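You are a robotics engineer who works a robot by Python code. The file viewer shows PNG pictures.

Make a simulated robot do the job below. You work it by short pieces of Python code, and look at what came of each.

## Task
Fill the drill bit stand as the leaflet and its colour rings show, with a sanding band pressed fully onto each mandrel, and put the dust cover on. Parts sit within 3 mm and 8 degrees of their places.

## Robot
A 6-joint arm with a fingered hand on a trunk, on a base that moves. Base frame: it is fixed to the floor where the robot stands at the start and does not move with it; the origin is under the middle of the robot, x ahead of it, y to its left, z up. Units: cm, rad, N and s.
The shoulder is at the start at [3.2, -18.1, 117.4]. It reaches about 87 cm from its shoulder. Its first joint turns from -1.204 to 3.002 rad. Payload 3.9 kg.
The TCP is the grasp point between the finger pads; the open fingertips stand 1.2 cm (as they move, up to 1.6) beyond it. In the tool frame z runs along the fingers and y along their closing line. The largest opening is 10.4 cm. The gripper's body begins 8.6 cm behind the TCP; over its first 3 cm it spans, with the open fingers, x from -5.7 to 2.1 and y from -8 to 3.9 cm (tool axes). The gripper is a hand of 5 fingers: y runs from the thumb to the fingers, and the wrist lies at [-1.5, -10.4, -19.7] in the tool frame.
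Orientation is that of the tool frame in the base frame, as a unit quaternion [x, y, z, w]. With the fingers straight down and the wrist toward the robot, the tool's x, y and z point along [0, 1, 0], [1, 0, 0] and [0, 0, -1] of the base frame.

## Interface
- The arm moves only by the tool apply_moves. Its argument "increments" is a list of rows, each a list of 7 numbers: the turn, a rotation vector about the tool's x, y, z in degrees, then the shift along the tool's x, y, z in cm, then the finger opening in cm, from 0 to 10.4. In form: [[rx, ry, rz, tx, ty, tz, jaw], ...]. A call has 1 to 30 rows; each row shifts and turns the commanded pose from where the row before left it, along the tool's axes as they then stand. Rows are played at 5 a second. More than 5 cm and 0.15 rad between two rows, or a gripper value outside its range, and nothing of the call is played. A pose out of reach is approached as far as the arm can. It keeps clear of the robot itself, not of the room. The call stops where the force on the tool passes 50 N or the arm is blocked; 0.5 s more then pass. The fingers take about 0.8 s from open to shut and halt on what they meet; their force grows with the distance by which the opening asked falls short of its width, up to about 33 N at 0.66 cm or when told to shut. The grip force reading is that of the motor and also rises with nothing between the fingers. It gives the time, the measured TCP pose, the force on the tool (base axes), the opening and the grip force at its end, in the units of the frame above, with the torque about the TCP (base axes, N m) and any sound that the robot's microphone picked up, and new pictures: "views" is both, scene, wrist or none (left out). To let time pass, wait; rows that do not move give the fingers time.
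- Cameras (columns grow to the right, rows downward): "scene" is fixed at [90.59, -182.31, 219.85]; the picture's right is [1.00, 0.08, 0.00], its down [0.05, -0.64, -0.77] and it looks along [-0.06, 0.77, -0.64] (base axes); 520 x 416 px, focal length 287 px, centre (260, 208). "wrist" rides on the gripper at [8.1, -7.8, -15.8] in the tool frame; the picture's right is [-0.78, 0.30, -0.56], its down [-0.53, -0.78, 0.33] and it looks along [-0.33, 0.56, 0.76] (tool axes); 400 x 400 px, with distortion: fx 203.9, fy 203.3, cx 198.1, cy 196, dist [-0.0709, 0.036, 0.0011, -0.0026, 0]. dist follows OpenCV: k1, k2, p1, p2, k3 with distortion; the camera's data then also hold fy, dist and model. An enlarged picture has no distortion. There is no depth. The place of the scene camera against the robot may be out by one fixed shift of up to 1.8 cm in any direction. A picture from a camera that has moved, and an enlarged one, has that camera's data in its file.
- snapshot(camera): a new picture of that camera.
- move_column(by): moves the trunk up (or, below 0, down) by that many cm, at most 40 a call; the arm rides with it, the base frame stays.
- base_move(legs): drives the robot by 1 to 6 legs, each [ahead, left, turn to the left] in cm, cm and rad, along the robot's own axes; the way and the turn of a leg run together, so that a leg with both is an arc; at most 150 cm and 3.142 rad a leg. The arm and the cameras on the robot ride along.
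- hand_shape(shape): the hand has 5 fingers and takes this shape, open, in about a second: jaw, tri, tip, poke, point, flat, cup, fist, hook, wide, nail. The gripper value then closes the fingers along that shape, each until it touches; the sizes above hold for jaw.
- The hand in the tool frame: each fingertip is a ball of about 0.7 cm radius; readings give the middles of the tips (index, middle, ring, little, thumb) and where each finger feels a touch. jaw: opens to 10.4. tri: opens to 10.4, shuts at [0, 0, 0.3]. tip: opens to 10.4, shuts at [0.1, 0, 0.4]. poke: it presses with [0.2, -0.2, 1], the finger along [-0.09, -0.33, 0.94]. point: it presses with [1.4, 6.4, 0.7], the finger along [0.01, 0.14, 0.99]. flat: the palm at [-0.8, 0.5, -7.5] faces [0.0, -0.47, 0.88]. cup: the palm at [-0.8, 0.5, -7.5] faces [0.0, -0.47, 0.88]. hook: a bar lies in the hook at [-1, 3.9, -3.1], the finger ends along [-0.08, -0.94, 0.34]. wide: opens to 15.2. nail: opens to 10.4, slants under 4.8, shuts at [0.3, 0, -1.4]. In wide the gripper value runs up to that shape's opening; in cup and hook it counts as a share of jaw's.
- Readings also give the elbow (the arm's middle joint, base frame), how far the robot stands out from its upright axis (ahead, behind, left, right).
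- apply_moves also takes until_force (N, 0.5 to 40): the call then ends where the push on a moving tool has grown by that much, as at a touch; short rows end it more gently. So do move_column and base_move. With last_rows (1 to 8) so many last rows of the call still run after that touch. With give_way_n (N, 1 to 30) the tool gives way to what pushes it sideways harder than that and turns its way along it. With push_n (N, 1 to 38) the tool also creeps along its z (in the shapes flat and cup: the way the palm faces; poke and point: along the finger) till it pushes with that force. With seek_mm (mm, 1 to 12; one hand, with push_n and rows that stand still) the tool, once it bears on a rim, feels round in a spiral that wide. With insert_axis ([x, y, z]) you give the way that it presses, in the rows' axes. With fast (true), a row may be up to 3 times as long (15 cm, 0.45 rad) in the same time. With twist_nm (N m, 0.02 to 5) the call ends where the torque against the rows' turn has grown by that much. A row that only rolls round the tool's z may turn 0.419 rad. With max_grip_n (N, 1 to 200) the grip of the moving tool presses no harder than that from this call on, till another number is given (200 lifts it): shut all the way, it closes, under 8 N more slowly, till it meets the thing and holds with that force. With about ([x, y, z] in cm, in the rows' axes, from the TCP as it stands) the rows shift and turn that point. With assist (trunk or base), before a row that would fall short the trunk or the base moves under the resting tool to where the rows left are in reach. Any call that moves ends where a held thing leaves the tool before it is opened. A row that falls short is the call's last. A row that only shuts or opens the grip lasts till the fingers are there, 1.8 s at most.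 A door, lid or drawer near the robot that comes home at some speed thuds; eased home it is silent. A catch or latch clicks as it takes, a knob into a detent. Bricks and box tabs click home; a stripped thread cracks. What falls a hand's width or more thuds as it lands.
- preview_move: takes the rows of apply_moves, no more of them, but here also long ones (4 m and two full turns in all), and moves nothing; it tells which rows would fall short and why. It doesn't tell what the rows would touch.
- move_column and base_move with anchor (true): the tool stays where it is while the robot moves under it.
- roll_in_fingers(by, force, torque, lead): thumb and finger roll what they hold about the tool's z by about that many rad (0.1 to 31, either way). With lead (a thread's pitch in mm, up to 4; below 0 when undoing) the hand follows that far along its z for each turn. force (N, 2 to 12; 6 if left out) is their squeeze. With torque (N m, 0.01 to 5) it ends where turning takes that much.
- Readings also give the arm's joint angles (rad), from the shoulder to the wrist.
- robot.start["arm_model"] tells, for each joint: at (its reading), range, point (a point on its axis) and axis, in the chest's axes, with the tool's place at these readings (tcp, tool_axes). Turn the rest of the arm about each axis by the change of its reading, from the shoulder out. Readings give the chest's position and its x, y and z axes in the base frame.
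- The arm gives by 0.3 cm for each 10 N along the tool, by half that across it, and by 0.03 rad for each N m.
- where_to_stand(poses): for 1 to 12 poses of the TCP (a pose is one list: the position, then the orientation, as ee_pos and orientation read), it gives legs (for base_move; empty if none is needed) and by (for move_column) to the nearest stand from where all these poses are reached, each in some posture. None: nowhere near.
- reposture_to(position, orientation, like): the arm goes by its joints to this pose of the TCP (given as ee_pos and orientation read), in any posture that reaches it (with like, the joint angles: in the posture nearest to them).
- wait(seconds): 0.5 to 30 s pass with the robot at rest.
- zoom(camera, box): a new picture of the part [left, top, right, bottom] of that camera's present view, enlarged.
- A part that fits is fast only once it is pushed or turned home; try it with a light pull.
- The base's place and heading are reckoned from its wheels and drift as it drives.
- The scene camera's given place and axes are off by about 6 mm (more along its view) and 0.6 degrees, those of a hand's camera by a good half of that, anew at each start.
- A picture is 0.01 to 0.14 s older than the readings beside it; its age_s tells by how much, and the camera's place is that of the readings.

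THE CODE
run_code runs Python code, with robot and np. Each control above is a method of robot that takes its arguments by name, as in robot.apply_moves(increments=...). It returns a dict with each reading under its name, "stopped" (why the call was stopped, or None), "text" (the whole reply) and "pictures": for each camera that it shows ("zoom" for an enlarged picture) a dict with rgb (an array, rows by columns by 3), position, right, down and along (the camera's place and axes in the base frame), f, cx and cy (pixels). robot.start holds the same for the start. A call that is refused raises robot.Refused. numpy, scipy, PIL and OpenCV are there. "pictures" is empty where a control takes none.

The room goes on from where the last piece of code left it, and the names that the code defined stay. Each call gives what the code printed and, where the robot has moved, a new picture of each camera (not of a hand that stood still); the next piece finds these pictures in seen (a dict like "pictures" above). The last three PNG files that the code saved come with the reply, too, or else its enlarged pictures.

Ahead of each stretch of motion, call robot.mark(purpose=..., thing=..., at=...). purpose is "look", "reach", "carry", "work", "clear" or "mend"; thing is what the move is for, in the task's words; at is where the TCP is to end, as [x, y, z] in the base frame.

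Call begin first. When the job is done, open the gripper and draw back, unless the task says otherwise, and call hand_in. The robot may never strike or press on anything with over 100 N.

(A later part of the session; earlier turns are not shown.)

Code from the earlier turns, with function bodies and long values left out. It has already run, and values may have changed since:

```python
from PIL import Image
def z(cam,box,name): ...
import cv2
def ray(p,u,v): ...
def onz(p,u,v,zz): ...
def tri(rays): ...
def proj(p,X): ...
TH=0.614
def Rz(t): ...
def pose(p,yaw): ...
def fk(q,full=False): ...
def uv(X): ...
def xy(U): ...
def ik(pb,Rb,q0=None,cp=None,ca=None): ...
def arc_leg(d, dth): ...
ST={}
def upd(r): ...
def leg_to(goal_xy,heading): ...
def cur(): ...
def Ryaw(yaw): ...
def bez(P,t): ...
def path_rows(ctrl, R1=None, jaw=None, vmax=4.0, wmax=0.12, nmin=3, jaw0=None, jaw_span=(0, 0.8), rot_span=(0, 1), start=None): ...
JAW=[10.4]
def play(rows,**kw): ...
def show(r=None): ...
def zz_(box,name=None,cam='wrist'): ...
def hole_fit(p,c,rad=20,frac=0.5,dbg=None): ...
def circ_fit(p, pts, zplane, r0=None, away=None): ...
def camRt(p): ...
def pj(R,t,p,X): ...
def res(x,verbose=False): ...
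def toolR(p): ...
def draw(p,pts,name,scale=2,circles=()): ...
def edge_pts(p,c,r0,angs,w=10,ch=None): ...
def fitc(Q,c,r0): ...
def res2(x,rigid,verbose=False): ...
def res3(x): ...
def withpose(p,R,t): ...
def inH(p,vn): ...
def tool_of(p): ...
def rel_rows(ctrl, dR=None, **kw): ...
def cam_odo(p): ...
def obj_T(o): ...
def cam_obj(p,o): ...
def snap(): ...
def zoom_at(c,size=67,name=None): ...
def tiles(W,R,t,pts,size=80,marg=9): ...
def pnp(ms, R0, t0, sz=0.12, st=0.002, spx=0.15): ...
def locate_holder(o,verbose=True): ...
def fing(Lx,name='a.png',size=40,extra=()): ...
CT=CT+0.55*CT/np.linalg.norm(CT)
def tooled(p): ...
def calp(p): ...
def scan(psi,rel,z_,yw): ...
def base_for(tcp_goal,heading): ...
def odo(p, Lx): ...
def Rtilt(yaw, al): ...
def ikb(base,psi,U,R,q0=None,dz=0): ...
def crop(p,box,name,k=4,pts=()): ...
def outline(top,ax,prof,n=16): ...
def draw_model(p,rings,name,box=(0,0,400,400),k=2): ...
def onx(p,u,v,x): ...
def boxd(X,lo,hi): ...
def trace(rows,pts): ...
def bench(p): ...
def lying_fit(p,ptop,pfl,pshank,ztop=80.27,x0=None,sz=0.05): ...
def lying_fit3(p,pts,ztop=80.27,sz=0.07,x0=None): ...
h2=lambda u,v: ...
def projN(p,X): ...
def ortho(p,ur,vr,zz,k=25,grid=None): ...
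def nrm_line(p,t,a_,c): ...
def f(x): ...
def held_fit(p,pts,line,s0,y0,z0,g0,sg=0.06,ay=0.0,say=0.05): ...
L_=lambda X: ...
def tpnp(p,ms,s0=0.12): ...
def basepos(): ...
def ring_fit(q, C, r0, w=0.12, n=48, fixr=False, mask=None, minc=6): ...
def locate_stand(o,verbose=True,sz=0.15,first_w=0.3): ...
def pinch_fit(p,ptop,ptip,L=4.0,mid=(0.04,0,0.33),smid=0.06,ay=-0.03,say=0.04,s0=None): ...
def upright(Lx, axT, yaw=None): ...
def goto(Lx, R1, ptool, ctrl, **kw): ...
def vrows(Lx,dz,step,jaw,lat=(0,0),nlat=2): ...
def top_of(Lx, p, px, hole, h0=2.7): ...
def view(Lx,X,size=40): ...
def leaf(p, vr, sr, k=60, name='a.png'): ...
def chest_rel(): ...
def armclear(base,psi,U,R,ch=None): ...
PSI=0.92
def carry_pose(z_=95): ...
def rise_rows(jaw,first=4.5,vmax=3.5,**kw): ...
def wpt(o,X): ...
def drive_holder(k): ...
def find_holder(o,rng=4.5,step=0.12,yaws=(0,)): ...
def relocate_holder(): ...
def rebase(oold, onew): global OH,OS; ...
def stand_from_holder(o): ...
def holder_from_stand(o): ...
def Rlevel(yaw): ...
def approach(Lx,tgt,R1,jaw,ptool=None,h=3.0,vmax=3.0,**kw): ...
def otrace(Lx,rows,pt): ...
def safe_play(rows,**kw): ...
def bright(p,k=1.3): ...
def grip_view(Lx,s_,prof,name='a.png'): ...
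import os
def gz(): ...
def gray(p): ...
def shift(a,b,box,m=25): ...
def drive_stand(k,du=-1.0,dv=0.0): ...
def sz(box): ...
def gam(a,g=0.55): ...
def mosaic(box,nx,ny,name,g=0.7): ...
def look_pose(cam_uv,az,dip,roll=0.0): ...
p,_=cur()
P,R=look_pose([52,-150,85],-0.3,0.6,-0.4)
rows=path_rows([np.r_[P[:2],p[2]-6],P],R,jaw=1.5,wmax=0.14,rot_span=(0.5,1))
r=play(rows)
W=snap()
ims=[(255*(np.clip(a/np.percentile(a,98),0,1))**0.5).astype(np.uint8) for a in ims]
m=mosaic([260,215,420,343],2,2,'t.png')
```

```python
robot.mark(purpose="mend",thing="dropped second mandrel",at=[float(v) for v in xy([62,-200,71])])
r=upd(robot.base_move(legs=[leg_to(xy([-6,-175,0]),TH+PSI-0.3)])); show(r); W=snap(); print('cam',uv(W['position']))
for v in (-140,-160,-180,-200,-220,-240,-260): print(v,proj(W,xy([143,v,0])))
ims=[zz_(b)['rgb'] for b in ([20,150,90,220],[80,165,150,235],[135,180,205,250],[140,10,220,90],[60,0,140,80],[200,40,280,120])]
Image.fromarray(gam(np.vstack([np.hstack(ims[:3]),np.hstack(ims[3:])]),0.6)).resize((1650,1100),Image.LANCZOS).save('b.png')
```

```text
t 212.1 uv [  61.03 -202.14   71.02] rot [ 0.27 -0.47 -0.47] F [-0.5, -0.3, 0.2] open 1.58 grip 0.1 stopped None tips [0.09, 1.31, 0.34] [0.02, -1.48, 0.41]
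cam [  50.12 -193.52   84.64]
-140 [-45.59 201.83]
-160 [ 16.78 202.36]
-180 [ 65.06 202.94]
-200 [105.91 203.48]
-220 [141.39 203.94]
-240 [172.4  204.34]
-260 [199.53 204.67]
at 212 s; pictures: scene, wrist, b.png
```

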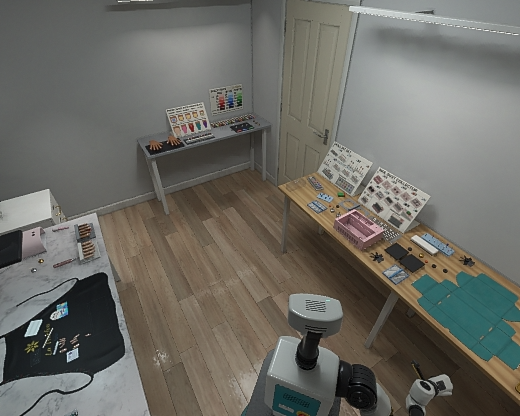

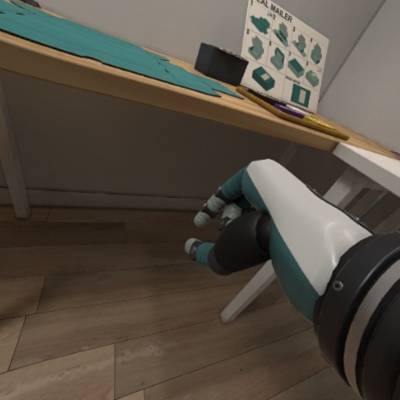

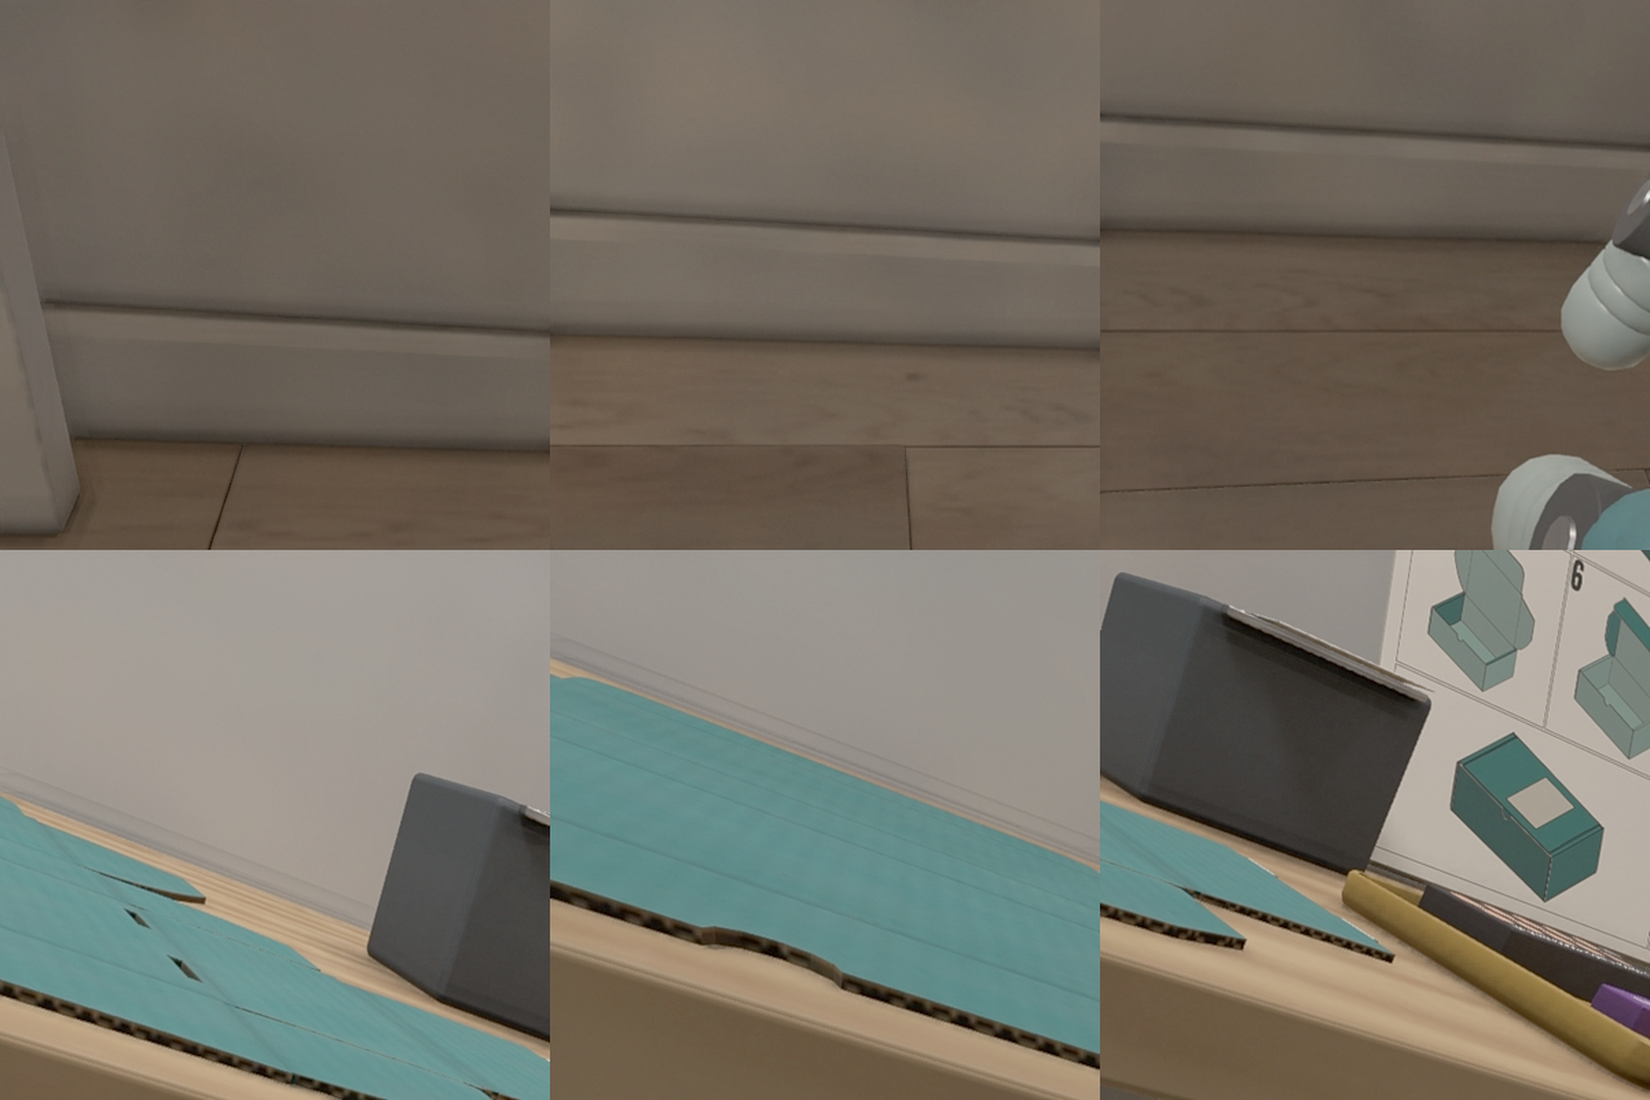

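```python
m=mosaic([250,200,520,416],3,3,'a.png',0.6)
m=mosaic([60,160,330,376],3,3,'b.png',0.8)
m=mosaic([270,130,450,274],3,3,'c.png',0.7)
```

```text
at 212 s; pictures: a.png, b.png, c.png
```

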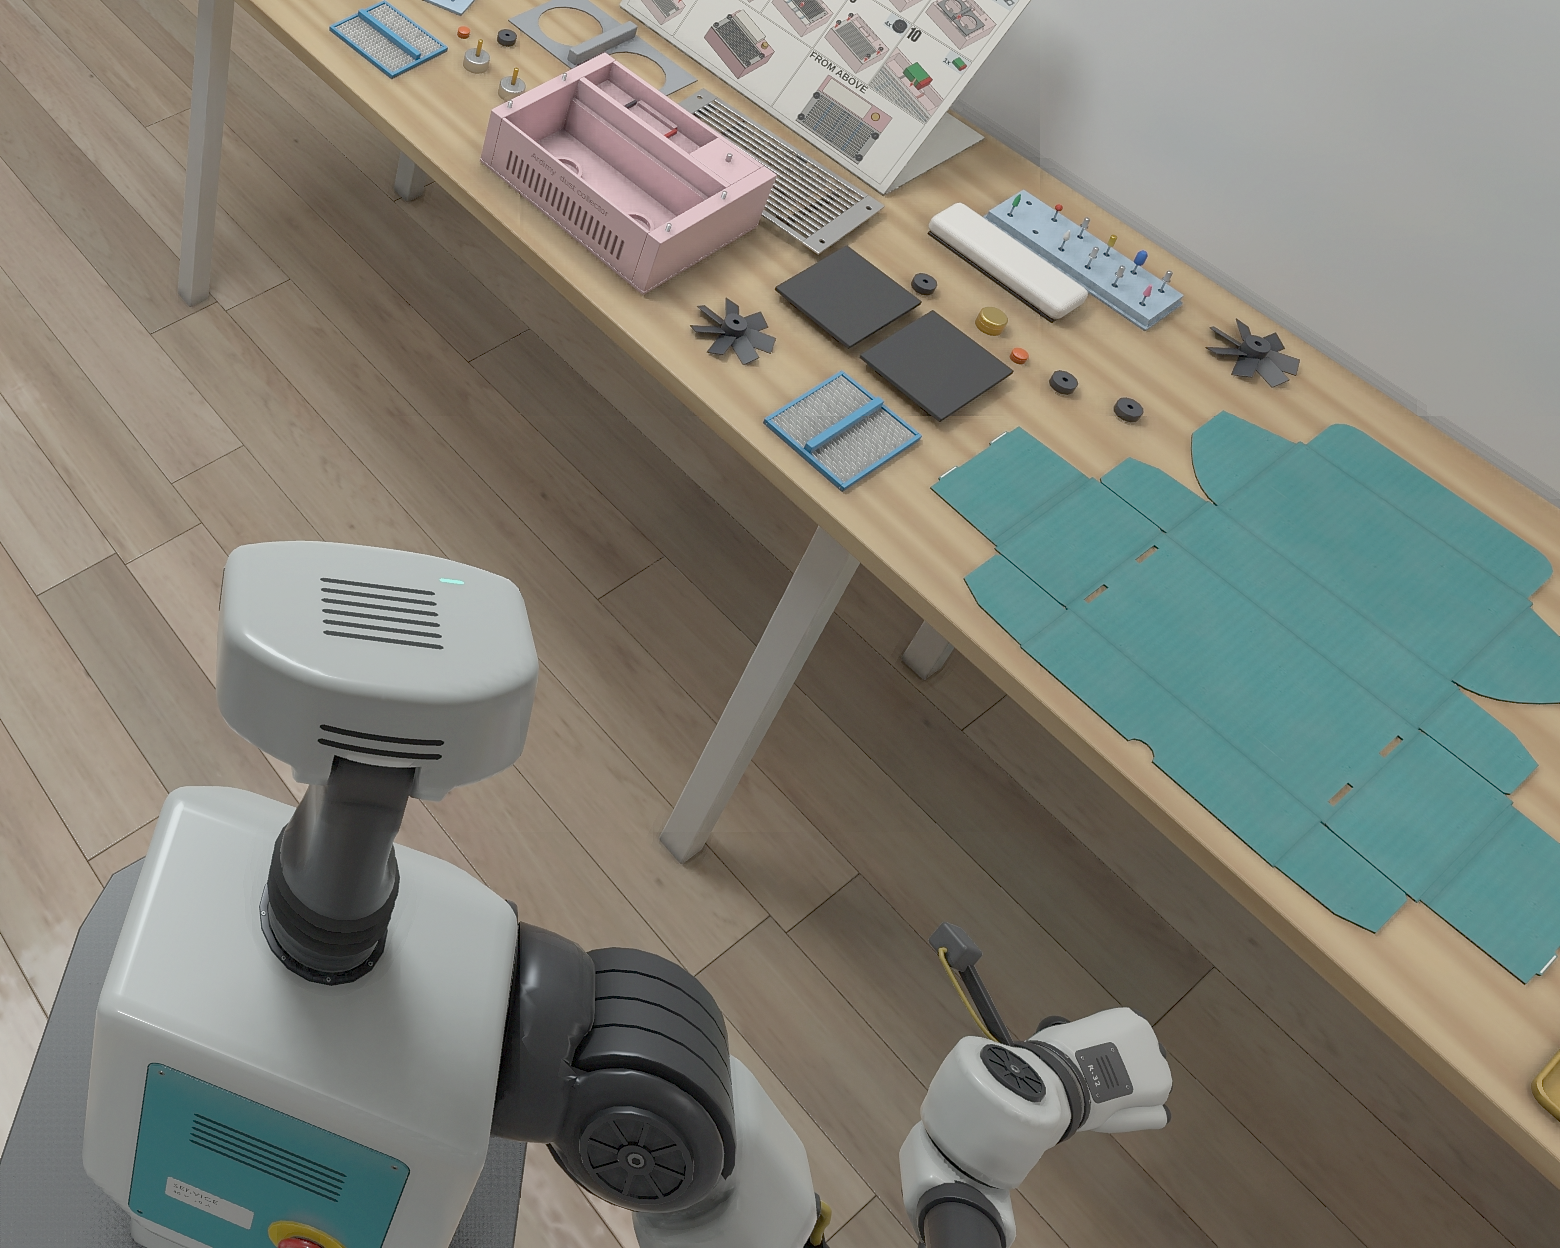

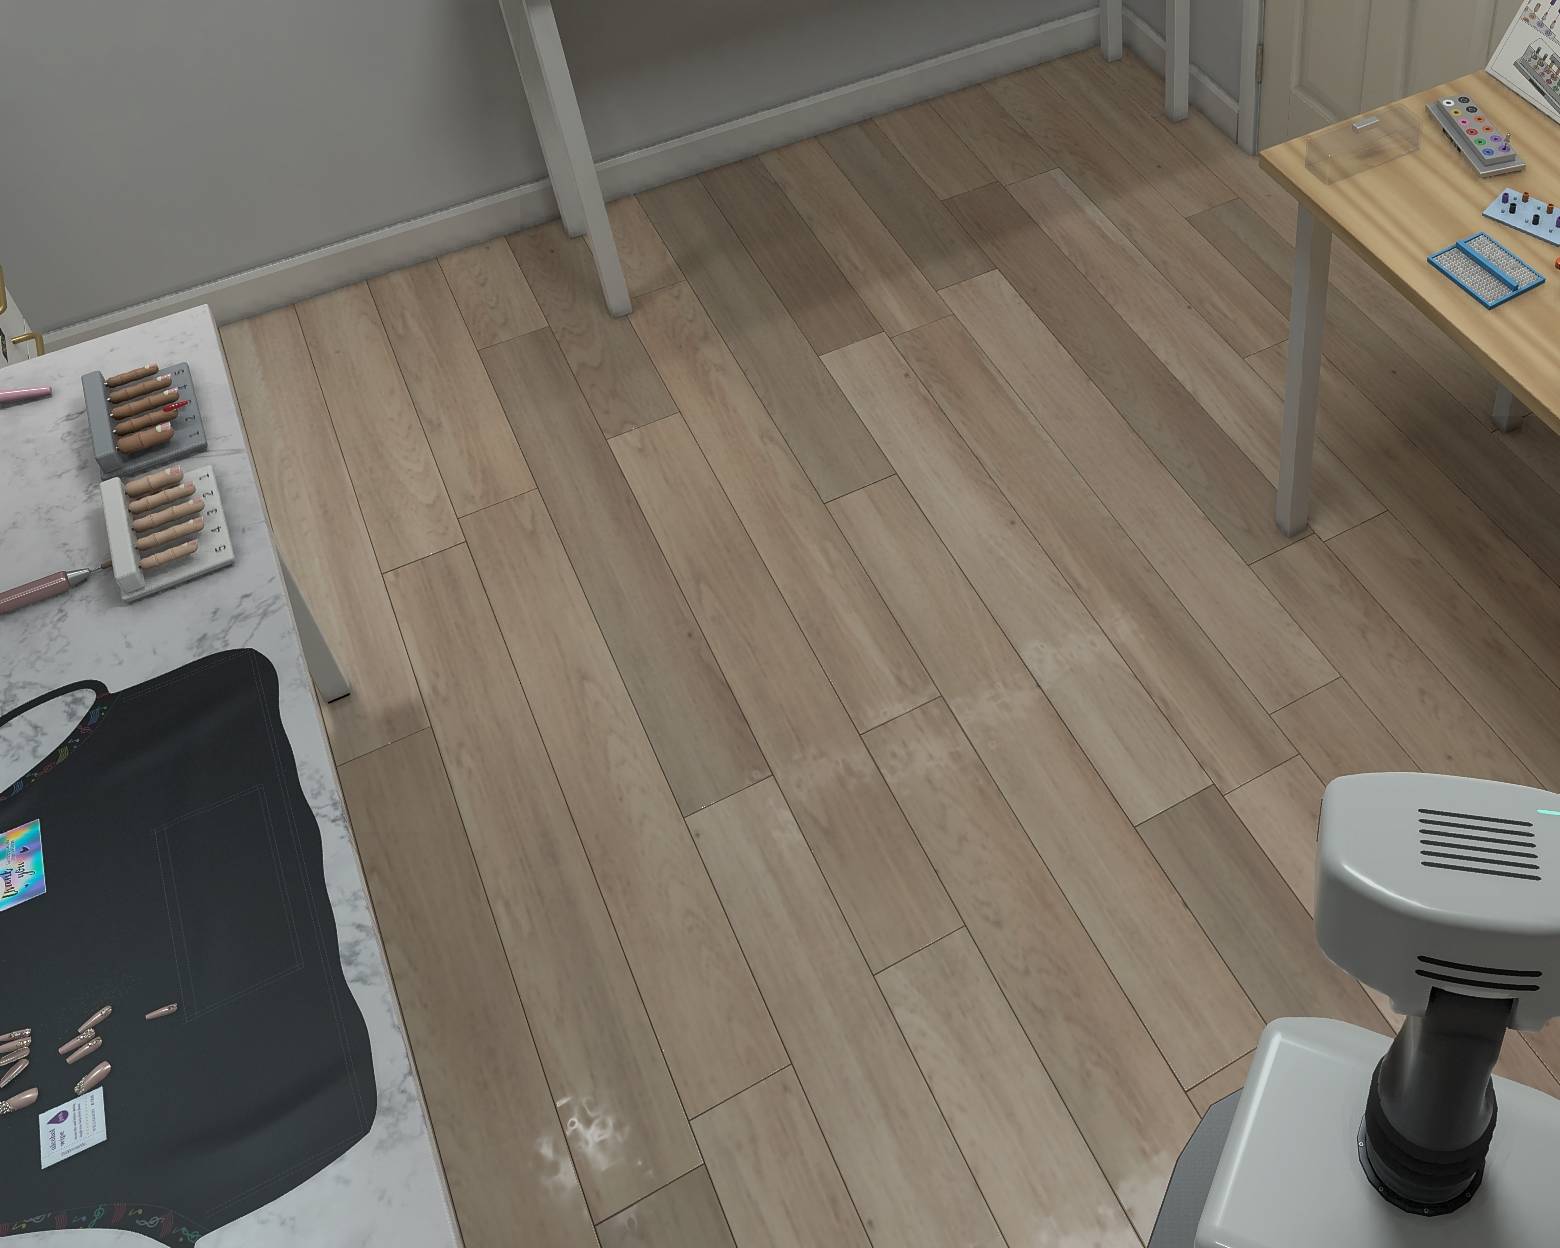

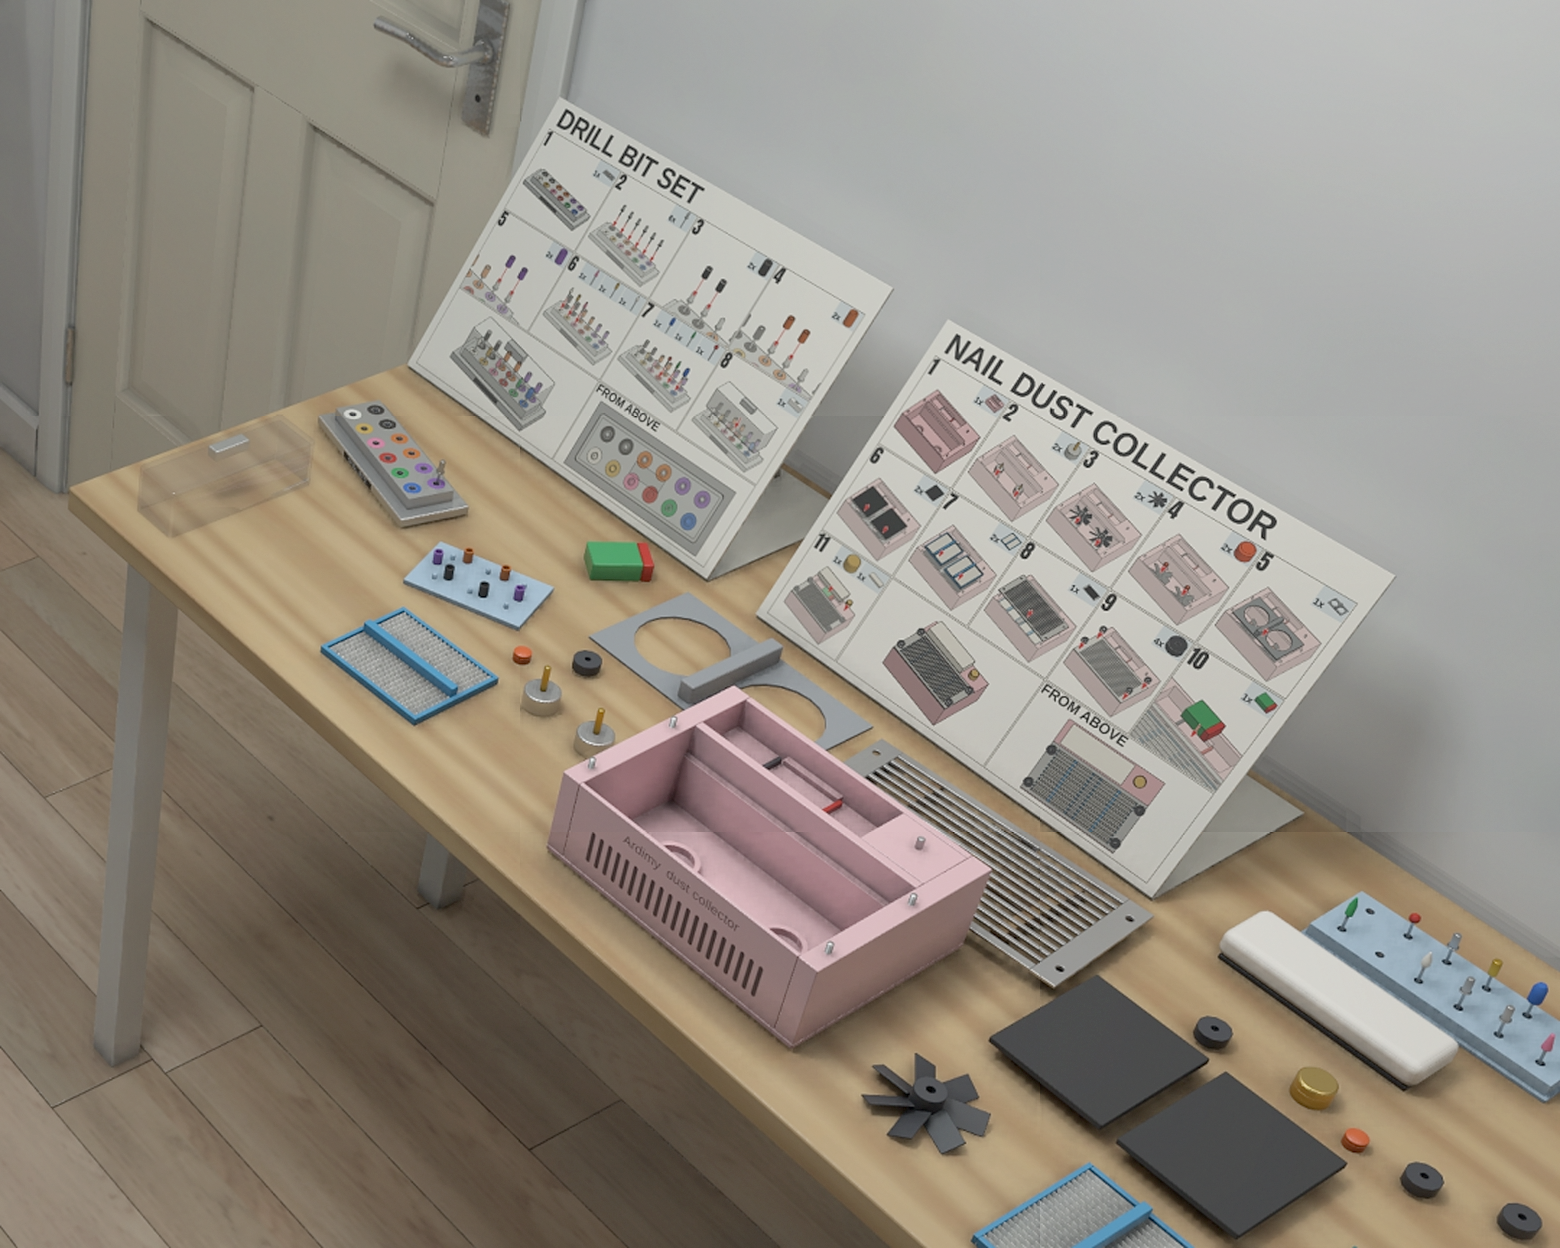

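```python
print('leg foot',uv(onz(W,225,320,0)),'white table corner',uv(onz(W,335,150,78)),uv(onz(W,398,178,78)),'bench end',uv(onz(W,350,138,80)))
ims=[zz_(b)['rgb'] for b in ([0,210,100,310],[90,210,190,310],[190,260,310,380],[0,300,100,400],[100,300,200,400],[320,130,400,230])]
ims=[cv2.resize(a,(400,400)) for a in ims]
Image.fromarray(gam(np.vstack([np.hstack(ims[:3]),np.hstack(ims[3:])]),0.6)).resize((1500,1000),Image.LANCZOS).save('b.png')
```

```text
leg foot [  70.01 -244.53    0.  ] white table corner [  74.4  -236.47   78.  ] [  66.17 -247.83   78.  ] bench end [  81.25 -250.81   80.  ]
at 212 s; pictures: b.png
```

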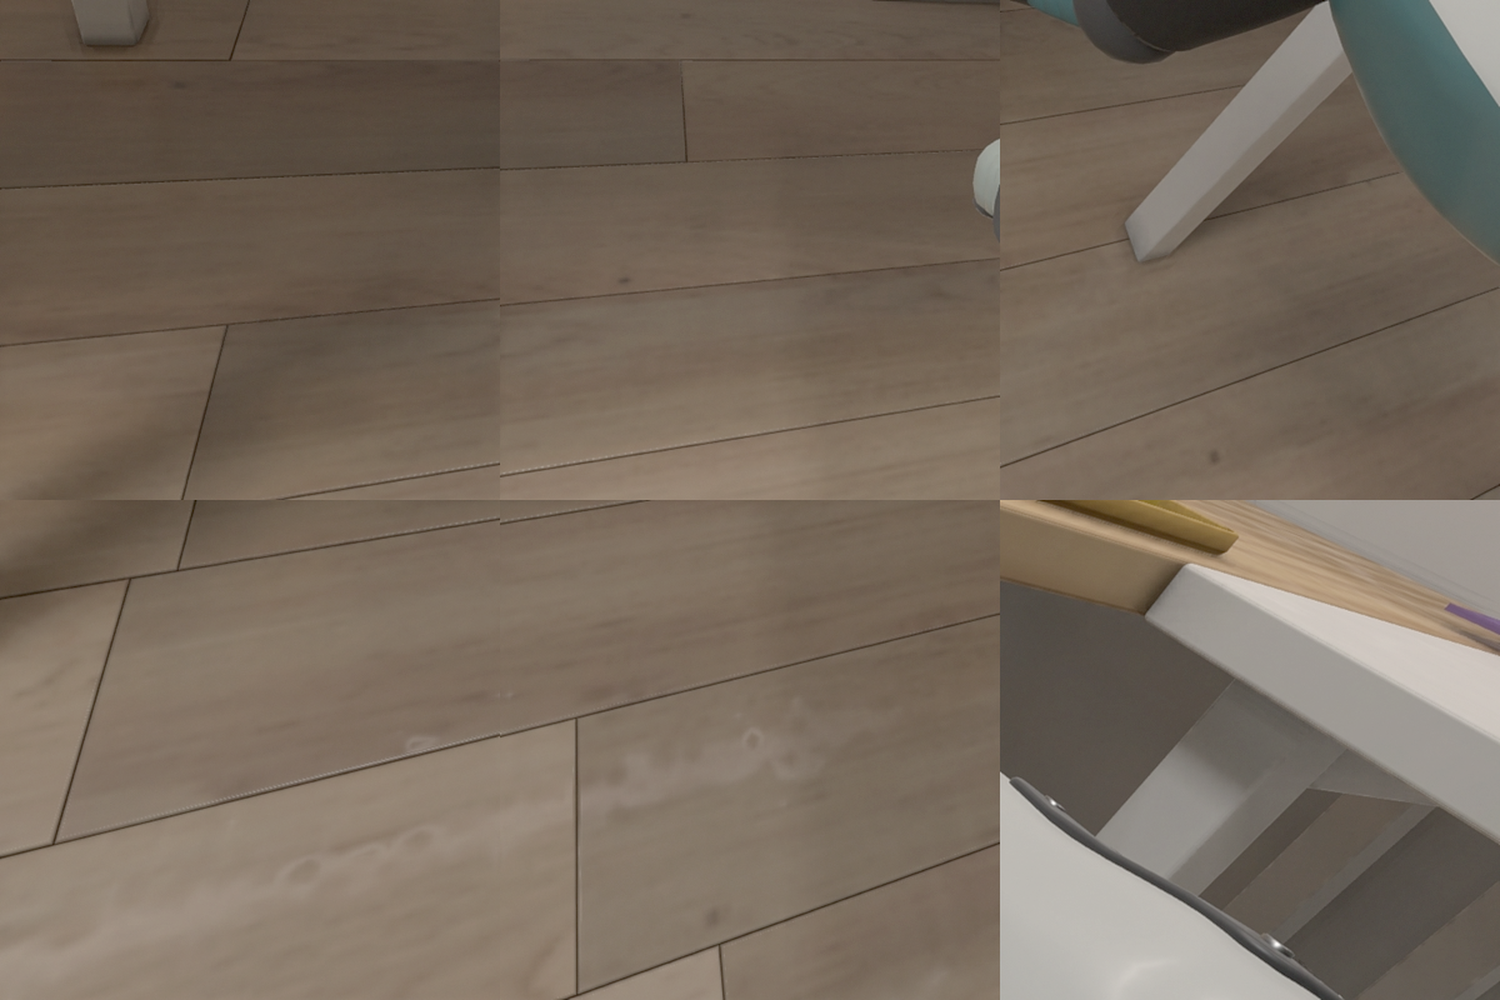

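```python
p,R=cur(); wr=p+R.apply([-1.5,-10.4,-19.7]); D=Rz(-0.4); g=wr+D.apply(p-wr)+[0,0,0]
rows=path_rows([g],D*R,jaw=1.5); print(uv(g),'elbow',uv(np.array(ST['elbow'])),robot.preview_move(increments=rows)['text'][:120])
robot.mark(purpose="mend",thing="dropped second mandrel",at=[float(v) for v in g])
r=safe_play(rows); show(r); W=snap()
for v in (-240,-260,-280,-300,-320): print(v,proj(W,xy([143,v,0])))
ims=[zz_(b)['rgb'] for b in ([40,165,110,235],[95,155,165,225],[140,150,210,220],[40,220,130,310],[120,210,210,300],[100,10,200,110])]
Image.fromarray(gam(np.vstack([np.hstack(ims[:3]),np.hstack(ims[3:])]),0.6)).resize((1650,1100),Image.LANCZOS).save('b.png')
```

```text
[  59.11 -209.22   71.02] elbow [  16.09 -211.53   95.84] every row is in reach
fingertips at the last pose, as now bent (base frame): [[170.2, -137.2, 71.3], [166.2, -138.8, 74.
t 213.4 uv [  59.07 -209.36   71.1 ] rot [ 0.17 -0.53 -0.86] F [-0.4, 0.4, 0.1] open 1.58 grip 0.1 stopped None tips [0.09, 1.31, 0.34] [0.02, -1.48, 0.41]
{"joints allow a turn about the tool's z of": [1.396, -1.047]}
t 213.4 uv [  59.07 -209.36   71.1 ] rot [ 0.17 -0.53 -0.86] F [-0.4, 0.4, 0.1] open 1.58 grip 0.1 stopped None tips [0.09, 1.31, 0.34] [0.02, -1.48, 0.41]
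{"joints allow a turn about the tool's z of": [1.396, -1.047]}
-240 [101.79 195.89]
-260 [132.46 189.07]
-280 [157.68 183.51]
-300 [178.7  178.91]
-320 [196.42 175.05]
at 213 s; pictures: scene, wrist, b.png
```

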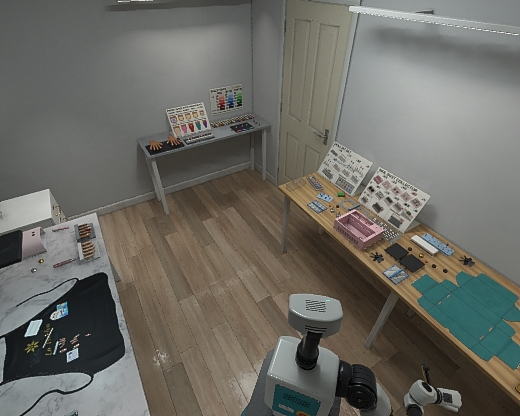

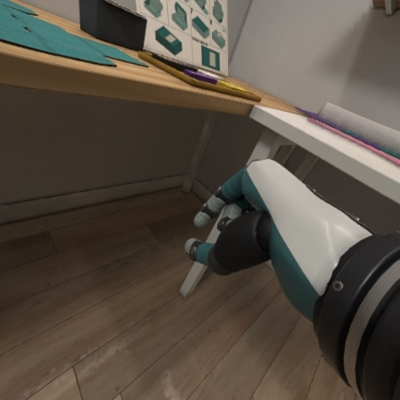

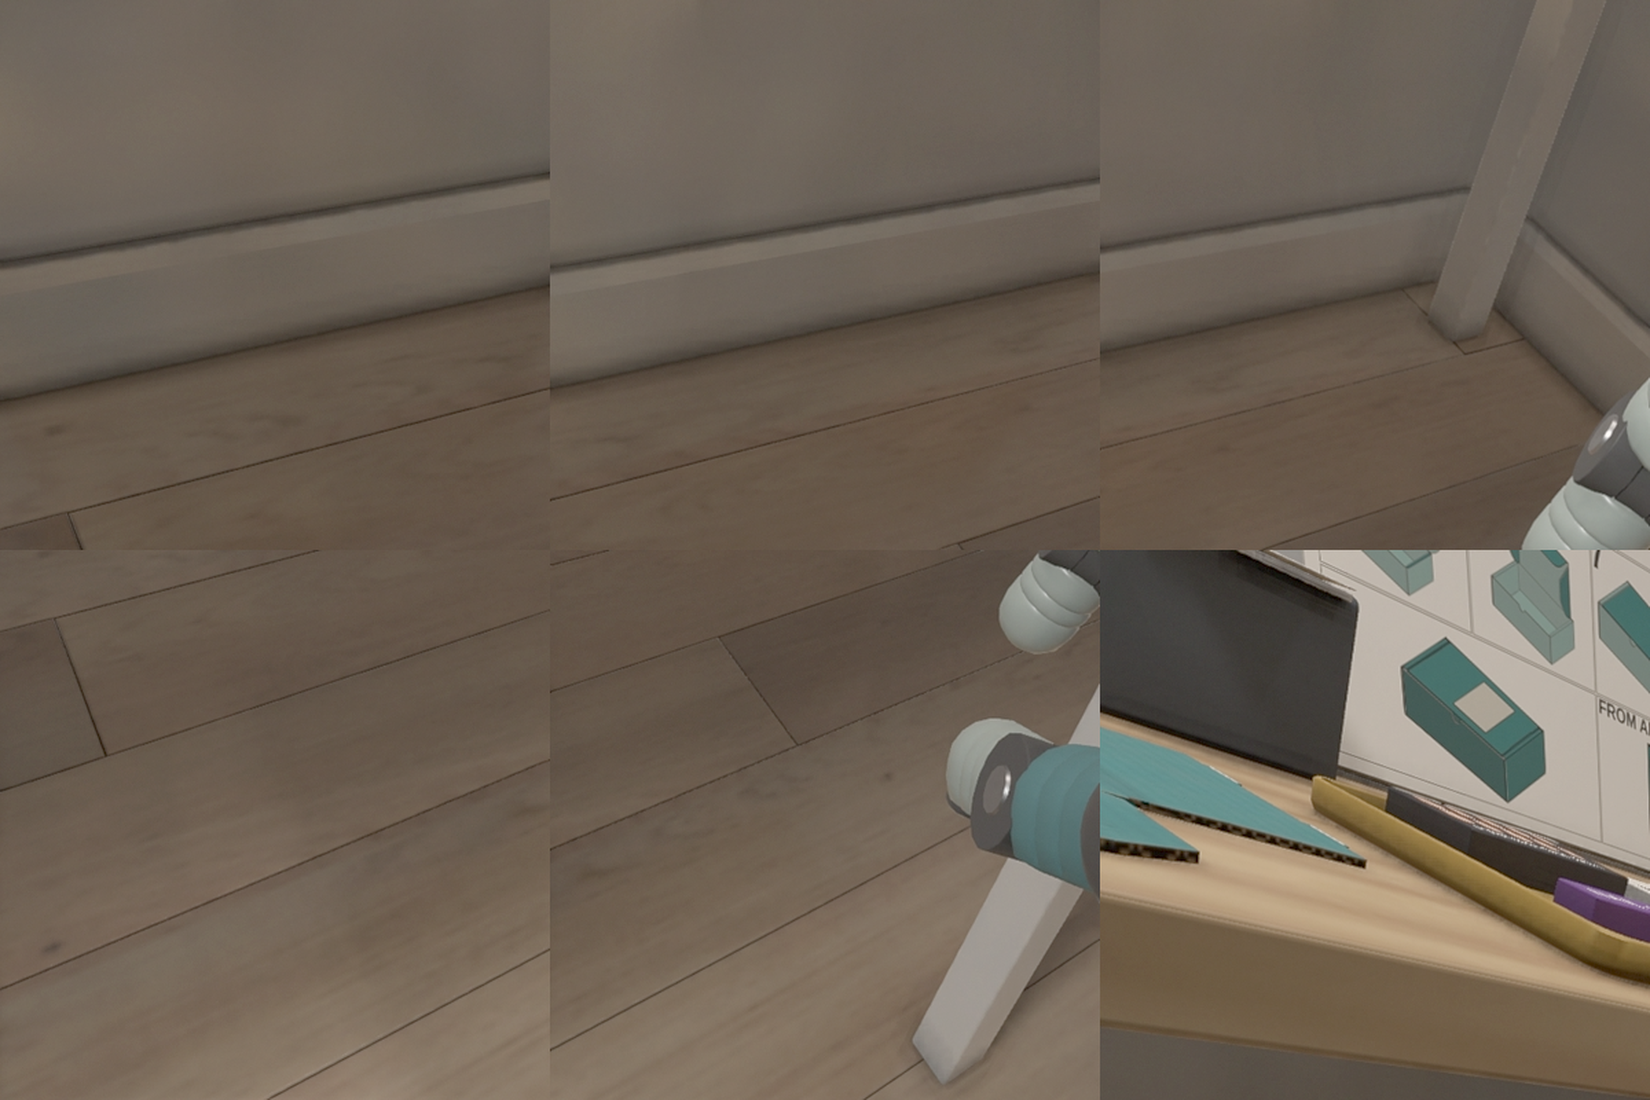

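```python
gC,RC=carry_pose(); p,R=cur(); print(uv(gC))
for ctrl in ([gC],[p+[0,0,18],gC],[np.r_[gC[:2],p[2]+5],gC]):
  for rs in [(0,1),(0,0.5),(0.5,1)]:
    rows=path_rows(ctrl,RC,jaw=1.5,wmax=0.14,rot_span=rs)
    print(len(ctrl),rs,len(rows),robot.preview_move(increments=rows)['text'][:70].replace('\n',' '))
```

```text
[  68.88 -195.41   95.  ]
1 (0, 1) 11 would fall short: row 5, 6, 7, 8, 9, 10, 11 (row 5: the arm can't take
1 (0, 0.5) 22 would fall short: row 7, 8, 9, 10, 11, 12, 13, 14, 15, 16, 17, 18, 19,
1 (0.5, 1) 22 would fall short: row 14, 15, 16, 17, 18, 19, 20, 21, 22 (row 14: the 
2 (0, 1) 11 would fall short: row 3, 4, 5, 6, 7, 8, 9, 10, 11 (row 3: the arm can'
2 (0, 0.5) 22 would fall short: row 5, 6, 7, 8, 9, 10, 11, 12, 13, 14, 15, 16, 17, 1
2 (0.5, 1) 22 would fall short: row 8, 9, 10, 11, 12, 13, 14, 15, 16, 17, 18, 19, 20
2 (0, 1) 11 every row is in reach fingertips at the last pose, as now bent (base f
2 (0, 0.5) 22 every row is in reach fingertips at the last pose, as now bent (base f
2 (0.5, 1) 22 every row is in reach fingertips at the last pose, as now bent (base f
at 213 s; pictures: scene, wrist
```

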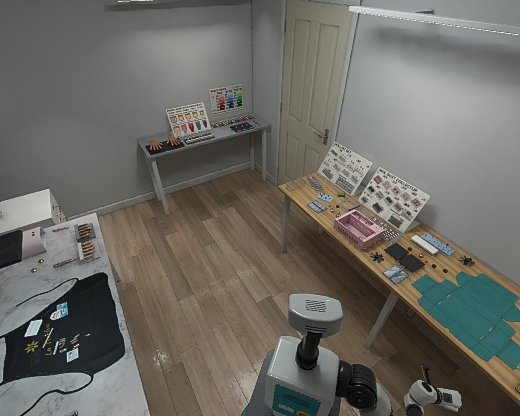

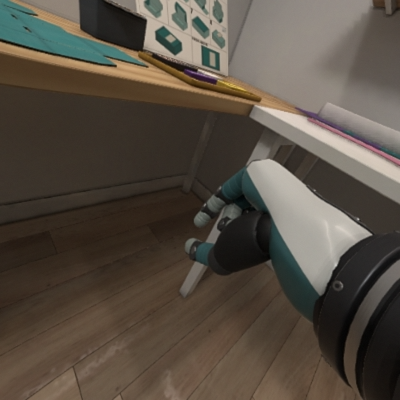

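```python
robot.mark(purpose="reach",thing="next mandrel",at=[float(v) for v in gC])
r=upd(robot.hand_shape(shape='tri')); JAW[0]=10.4; print(r['fingertips'])
rows=path_rows([np.r_[gC[:2],p[2]+5],gC],RC,jaw=0.5,wmax=0.14,jaw_span=(0,0.6))
r=play(rows,max_grip_n=3); show(r); print(r['fingertips'])
gv=tooled(zoom_at((203,232),60,'a.png'))
```

```text
[[0.81, 5.98, 0.3], [-0.89, 5.5, 0.41], [-2.53, -0.65, -5.52], [-3.58, -0.87, -6.17], [0.0, -5.8, 0.19]]
t 217.7 uv [  69.12 -195.13   94.98] rot [-0.   -0.    0.09] F [-0.2, -0.3, 0.6] open 0.59 grip 0.1 stopped None tips [0.82, 0.97, 0.33] [0.01, -0.93, 0.22]
{"joints allow a turn about the tool's z of": [1.92, -1.222]}
[[0.82, 0.97, 0.33], [-0.87, 0.86, 0.36], [-2.53, -0.65, -5.52], [-3.58, -0.87, -6.17], [0.01, -0.93, 0.22]]
at 218 s; pictures: scene, wrist, a.png
```

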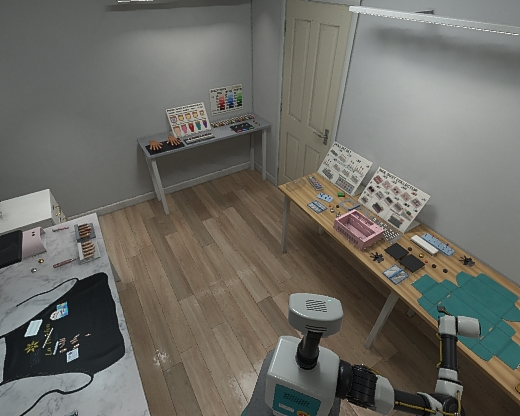

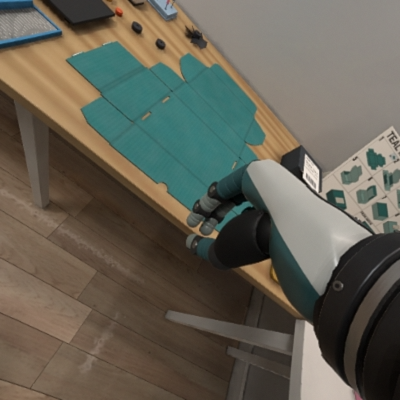

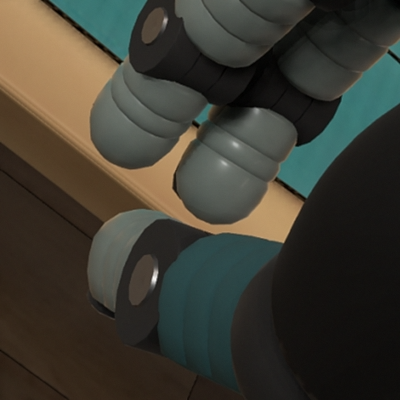

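```python
S3=sz([365,232,445,296])
Image.fromarray(gam(S3['rgb'],0.7)).resize((1040,832),Image.LANCZOS).save('a.png')
ims=[zz_(b)['rgb'] for b in ([175,15,215,55],[275,130,345,200])]
Image.fromarray(gam(np.hstack(ims),0.6)).resize((1400,700),Image.LANCZOS).save('b.png')
```

```text
at 218 s; pictures: a.png, b.png
```

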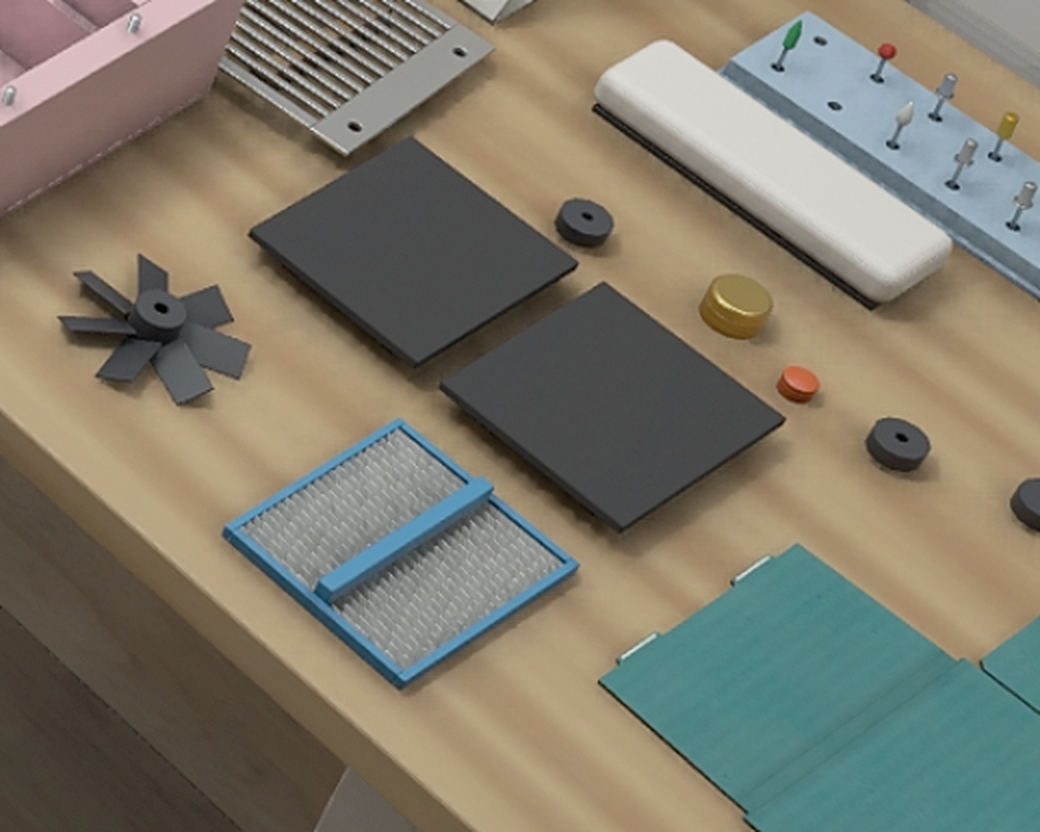

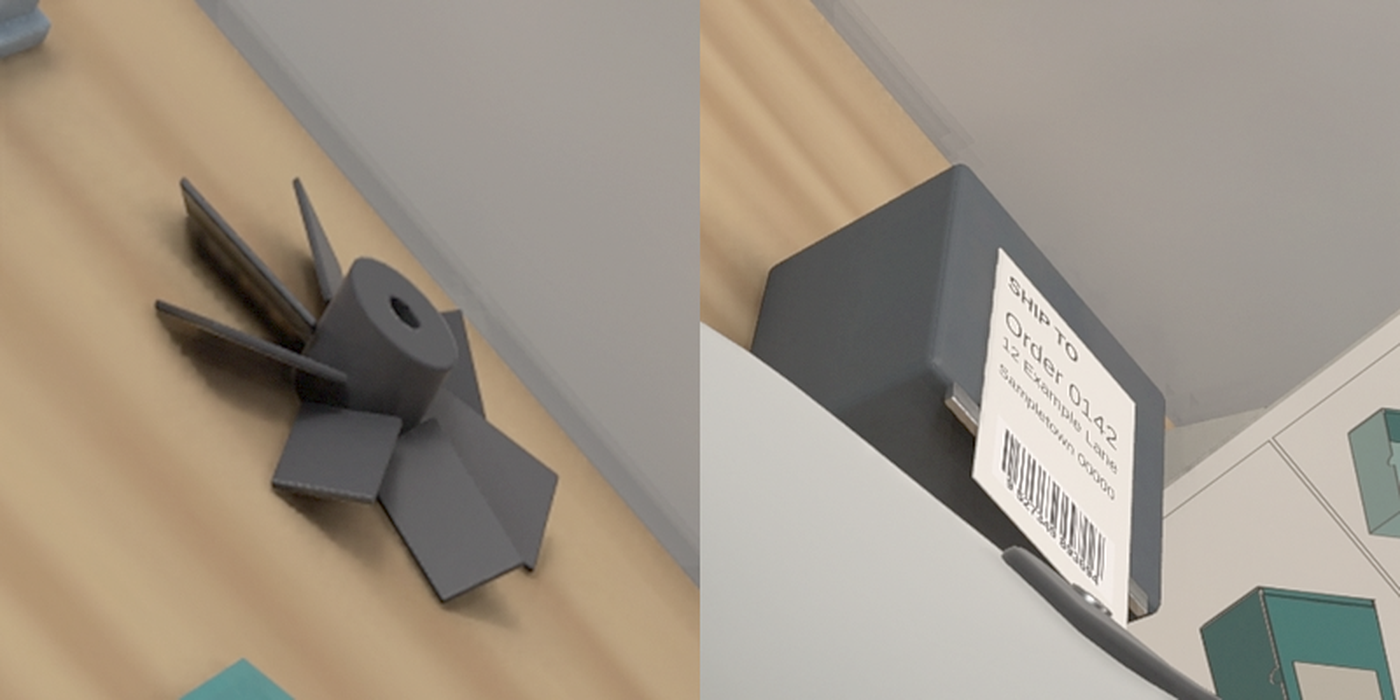

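```python
for n,px,z_ in [('L fl',(248,233),81.5),('L fr',(416,362),81.5),('L br',(578,263),81.5),('L bl',(413,138),81.5),('R fl',(440,385),81.5),('R fr',(622,527),81.5),('R br',(785,420),81.5),('R bl',(604,282),81.5),('bar f',(323,583),82.3),('bar b',(487,483),82.3),('filt fl',(222,530),81),('filt bl',(400,420),81),('filt fr',(402,682),81),('fan',(160,305),82.3),('fan r',(250,345),81),('holder00',(779,67),81.62)]:
    print(n,uv(onz(S3,px[0]/2,px[1]/2,z_)))
```

```text
L fl [ 101.   -134.94   81.5 ]
L fr [ 101.37 -144.68   81.5 ]
L br [ 113.35 -144.53   81.5 ]
L bl [ 113.31 -134.78   81.5 ]
R fl [ 101.19 -146.2    81.5 ]
R fr [ 101.46 -156.     81.5 ]
R br [ 113.39 -155.87   81.5 ]
R bl [ 113.4  -145.98   81.5 ]
bar f [  86.51 -151.44   82.3 ]
bar b [  97.51 -151.47   82.3 ]
filt fl [  86.03 -146.59   81.  ]
filt bl [  98.3  -146.45   81.  ]
filt fr [  86.33 -156.36   81.  ]
fan [  92.92 -136.34   82.3 ]
fan r [  95.85 -139.69   81.  ]
holder00 [ 133.6  -141.12   81.62]
at 218 s; pictures: none, as the robot has not moved
```

```python
robot.mark(purpose="mend",thing="dropped second mandrel",at=[float(v) for v in xy([63,-171,67.5])])
g=base_for(xy([63.2,-170.7,95]),TH+PSI)
r=upd(robot.base_move(legs=[leg_to(g,TH+PSI)])); show(r); print(basepos())
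p,R=cur(); cam=p+R.apply(CT); print('cam',uv(cam))
g=p+xy([52,-166,83.8])-cam
rows=path_rows([g],R,jaw=0.5,vmax=4.5); print(robot.preview_move(increments=rows)['text'][:100])
```

```text
t 219.8 uv [  63.4  -170.61   94.92] rot [-0.    0.    0.38] F [-0.3, -1.0, -0.6] open 0.59 grip 0.0 stopped None tips [0.82, 0.97, 0.33] [0.01, -0.93, 0.22]
(array([ -14.  , -173.15]), 0.926)
cam [  52.34 -165.6   111.37]
every row is in reach
fingertips at the last pose, as now bent (base frame): [[149.8, -102.2, 67.0],
at 220 s; pictures: scene, wrist
```

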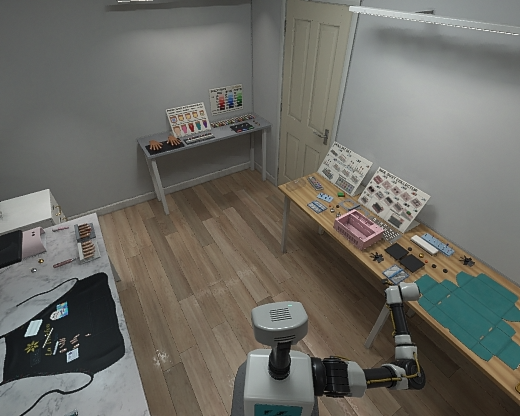

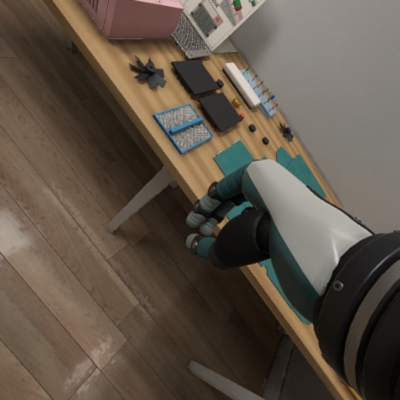

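```python
P,R=look_pose([52,-166,83.9],0.0,0.5,-0.9)
for ctrl in ([P],[np.r_[P[:2],85],P]):
  for rs in [(0,1),(0.4,1)]:
    rows=path_rows(ctrl,R,jaw=0.5,vmax=4.5,rot_span=rs); tx=robot.preview_move(increments=rows)['text']
    print(uv(P),tx[:60])
    if tx.startswith('every'): break
  if tx.startswith('every'): break
assert tx.startswith('every')
r=play(rows); show(r); W=snap(); print('cam',uv(W['position']))
ims=[]
for v in (-138,-145,-151,-157):
    ims.append(zoom_at(proj(W,xy([101,v,80.6])),34)['rgb'])
ims=[(255*(np.clip(a/np.percentile(a,98),0,1))**0.5).astype(np.uint8) for a in ims]
Image.fromarray(np.vstack([np.hstack(ims[:2]),np.hstack(ims[2:])])).resize((1300,1300),Image.LANCZOS).save('a.png')
```

```text
[  68.59 -168.86   72.3 ] every row is in reach
fingertips at the last pose, as now be
t 221.7 uv [  68.47 -168.96   72.22] rot [-0.   -0.38  0.45] F [0.0, 0.1, -0.3] open 0.59 grip 0.0 stopped None tips [0.79, 0.98, 0.37] [0.01, -0.93, 0.22]
{"joints allow a turn about the tool's z of": [1.571, 0.0]}
cam [  52.8  -166.3    83.53]
at 222 s; pictures: scene, wrist, a.png
```

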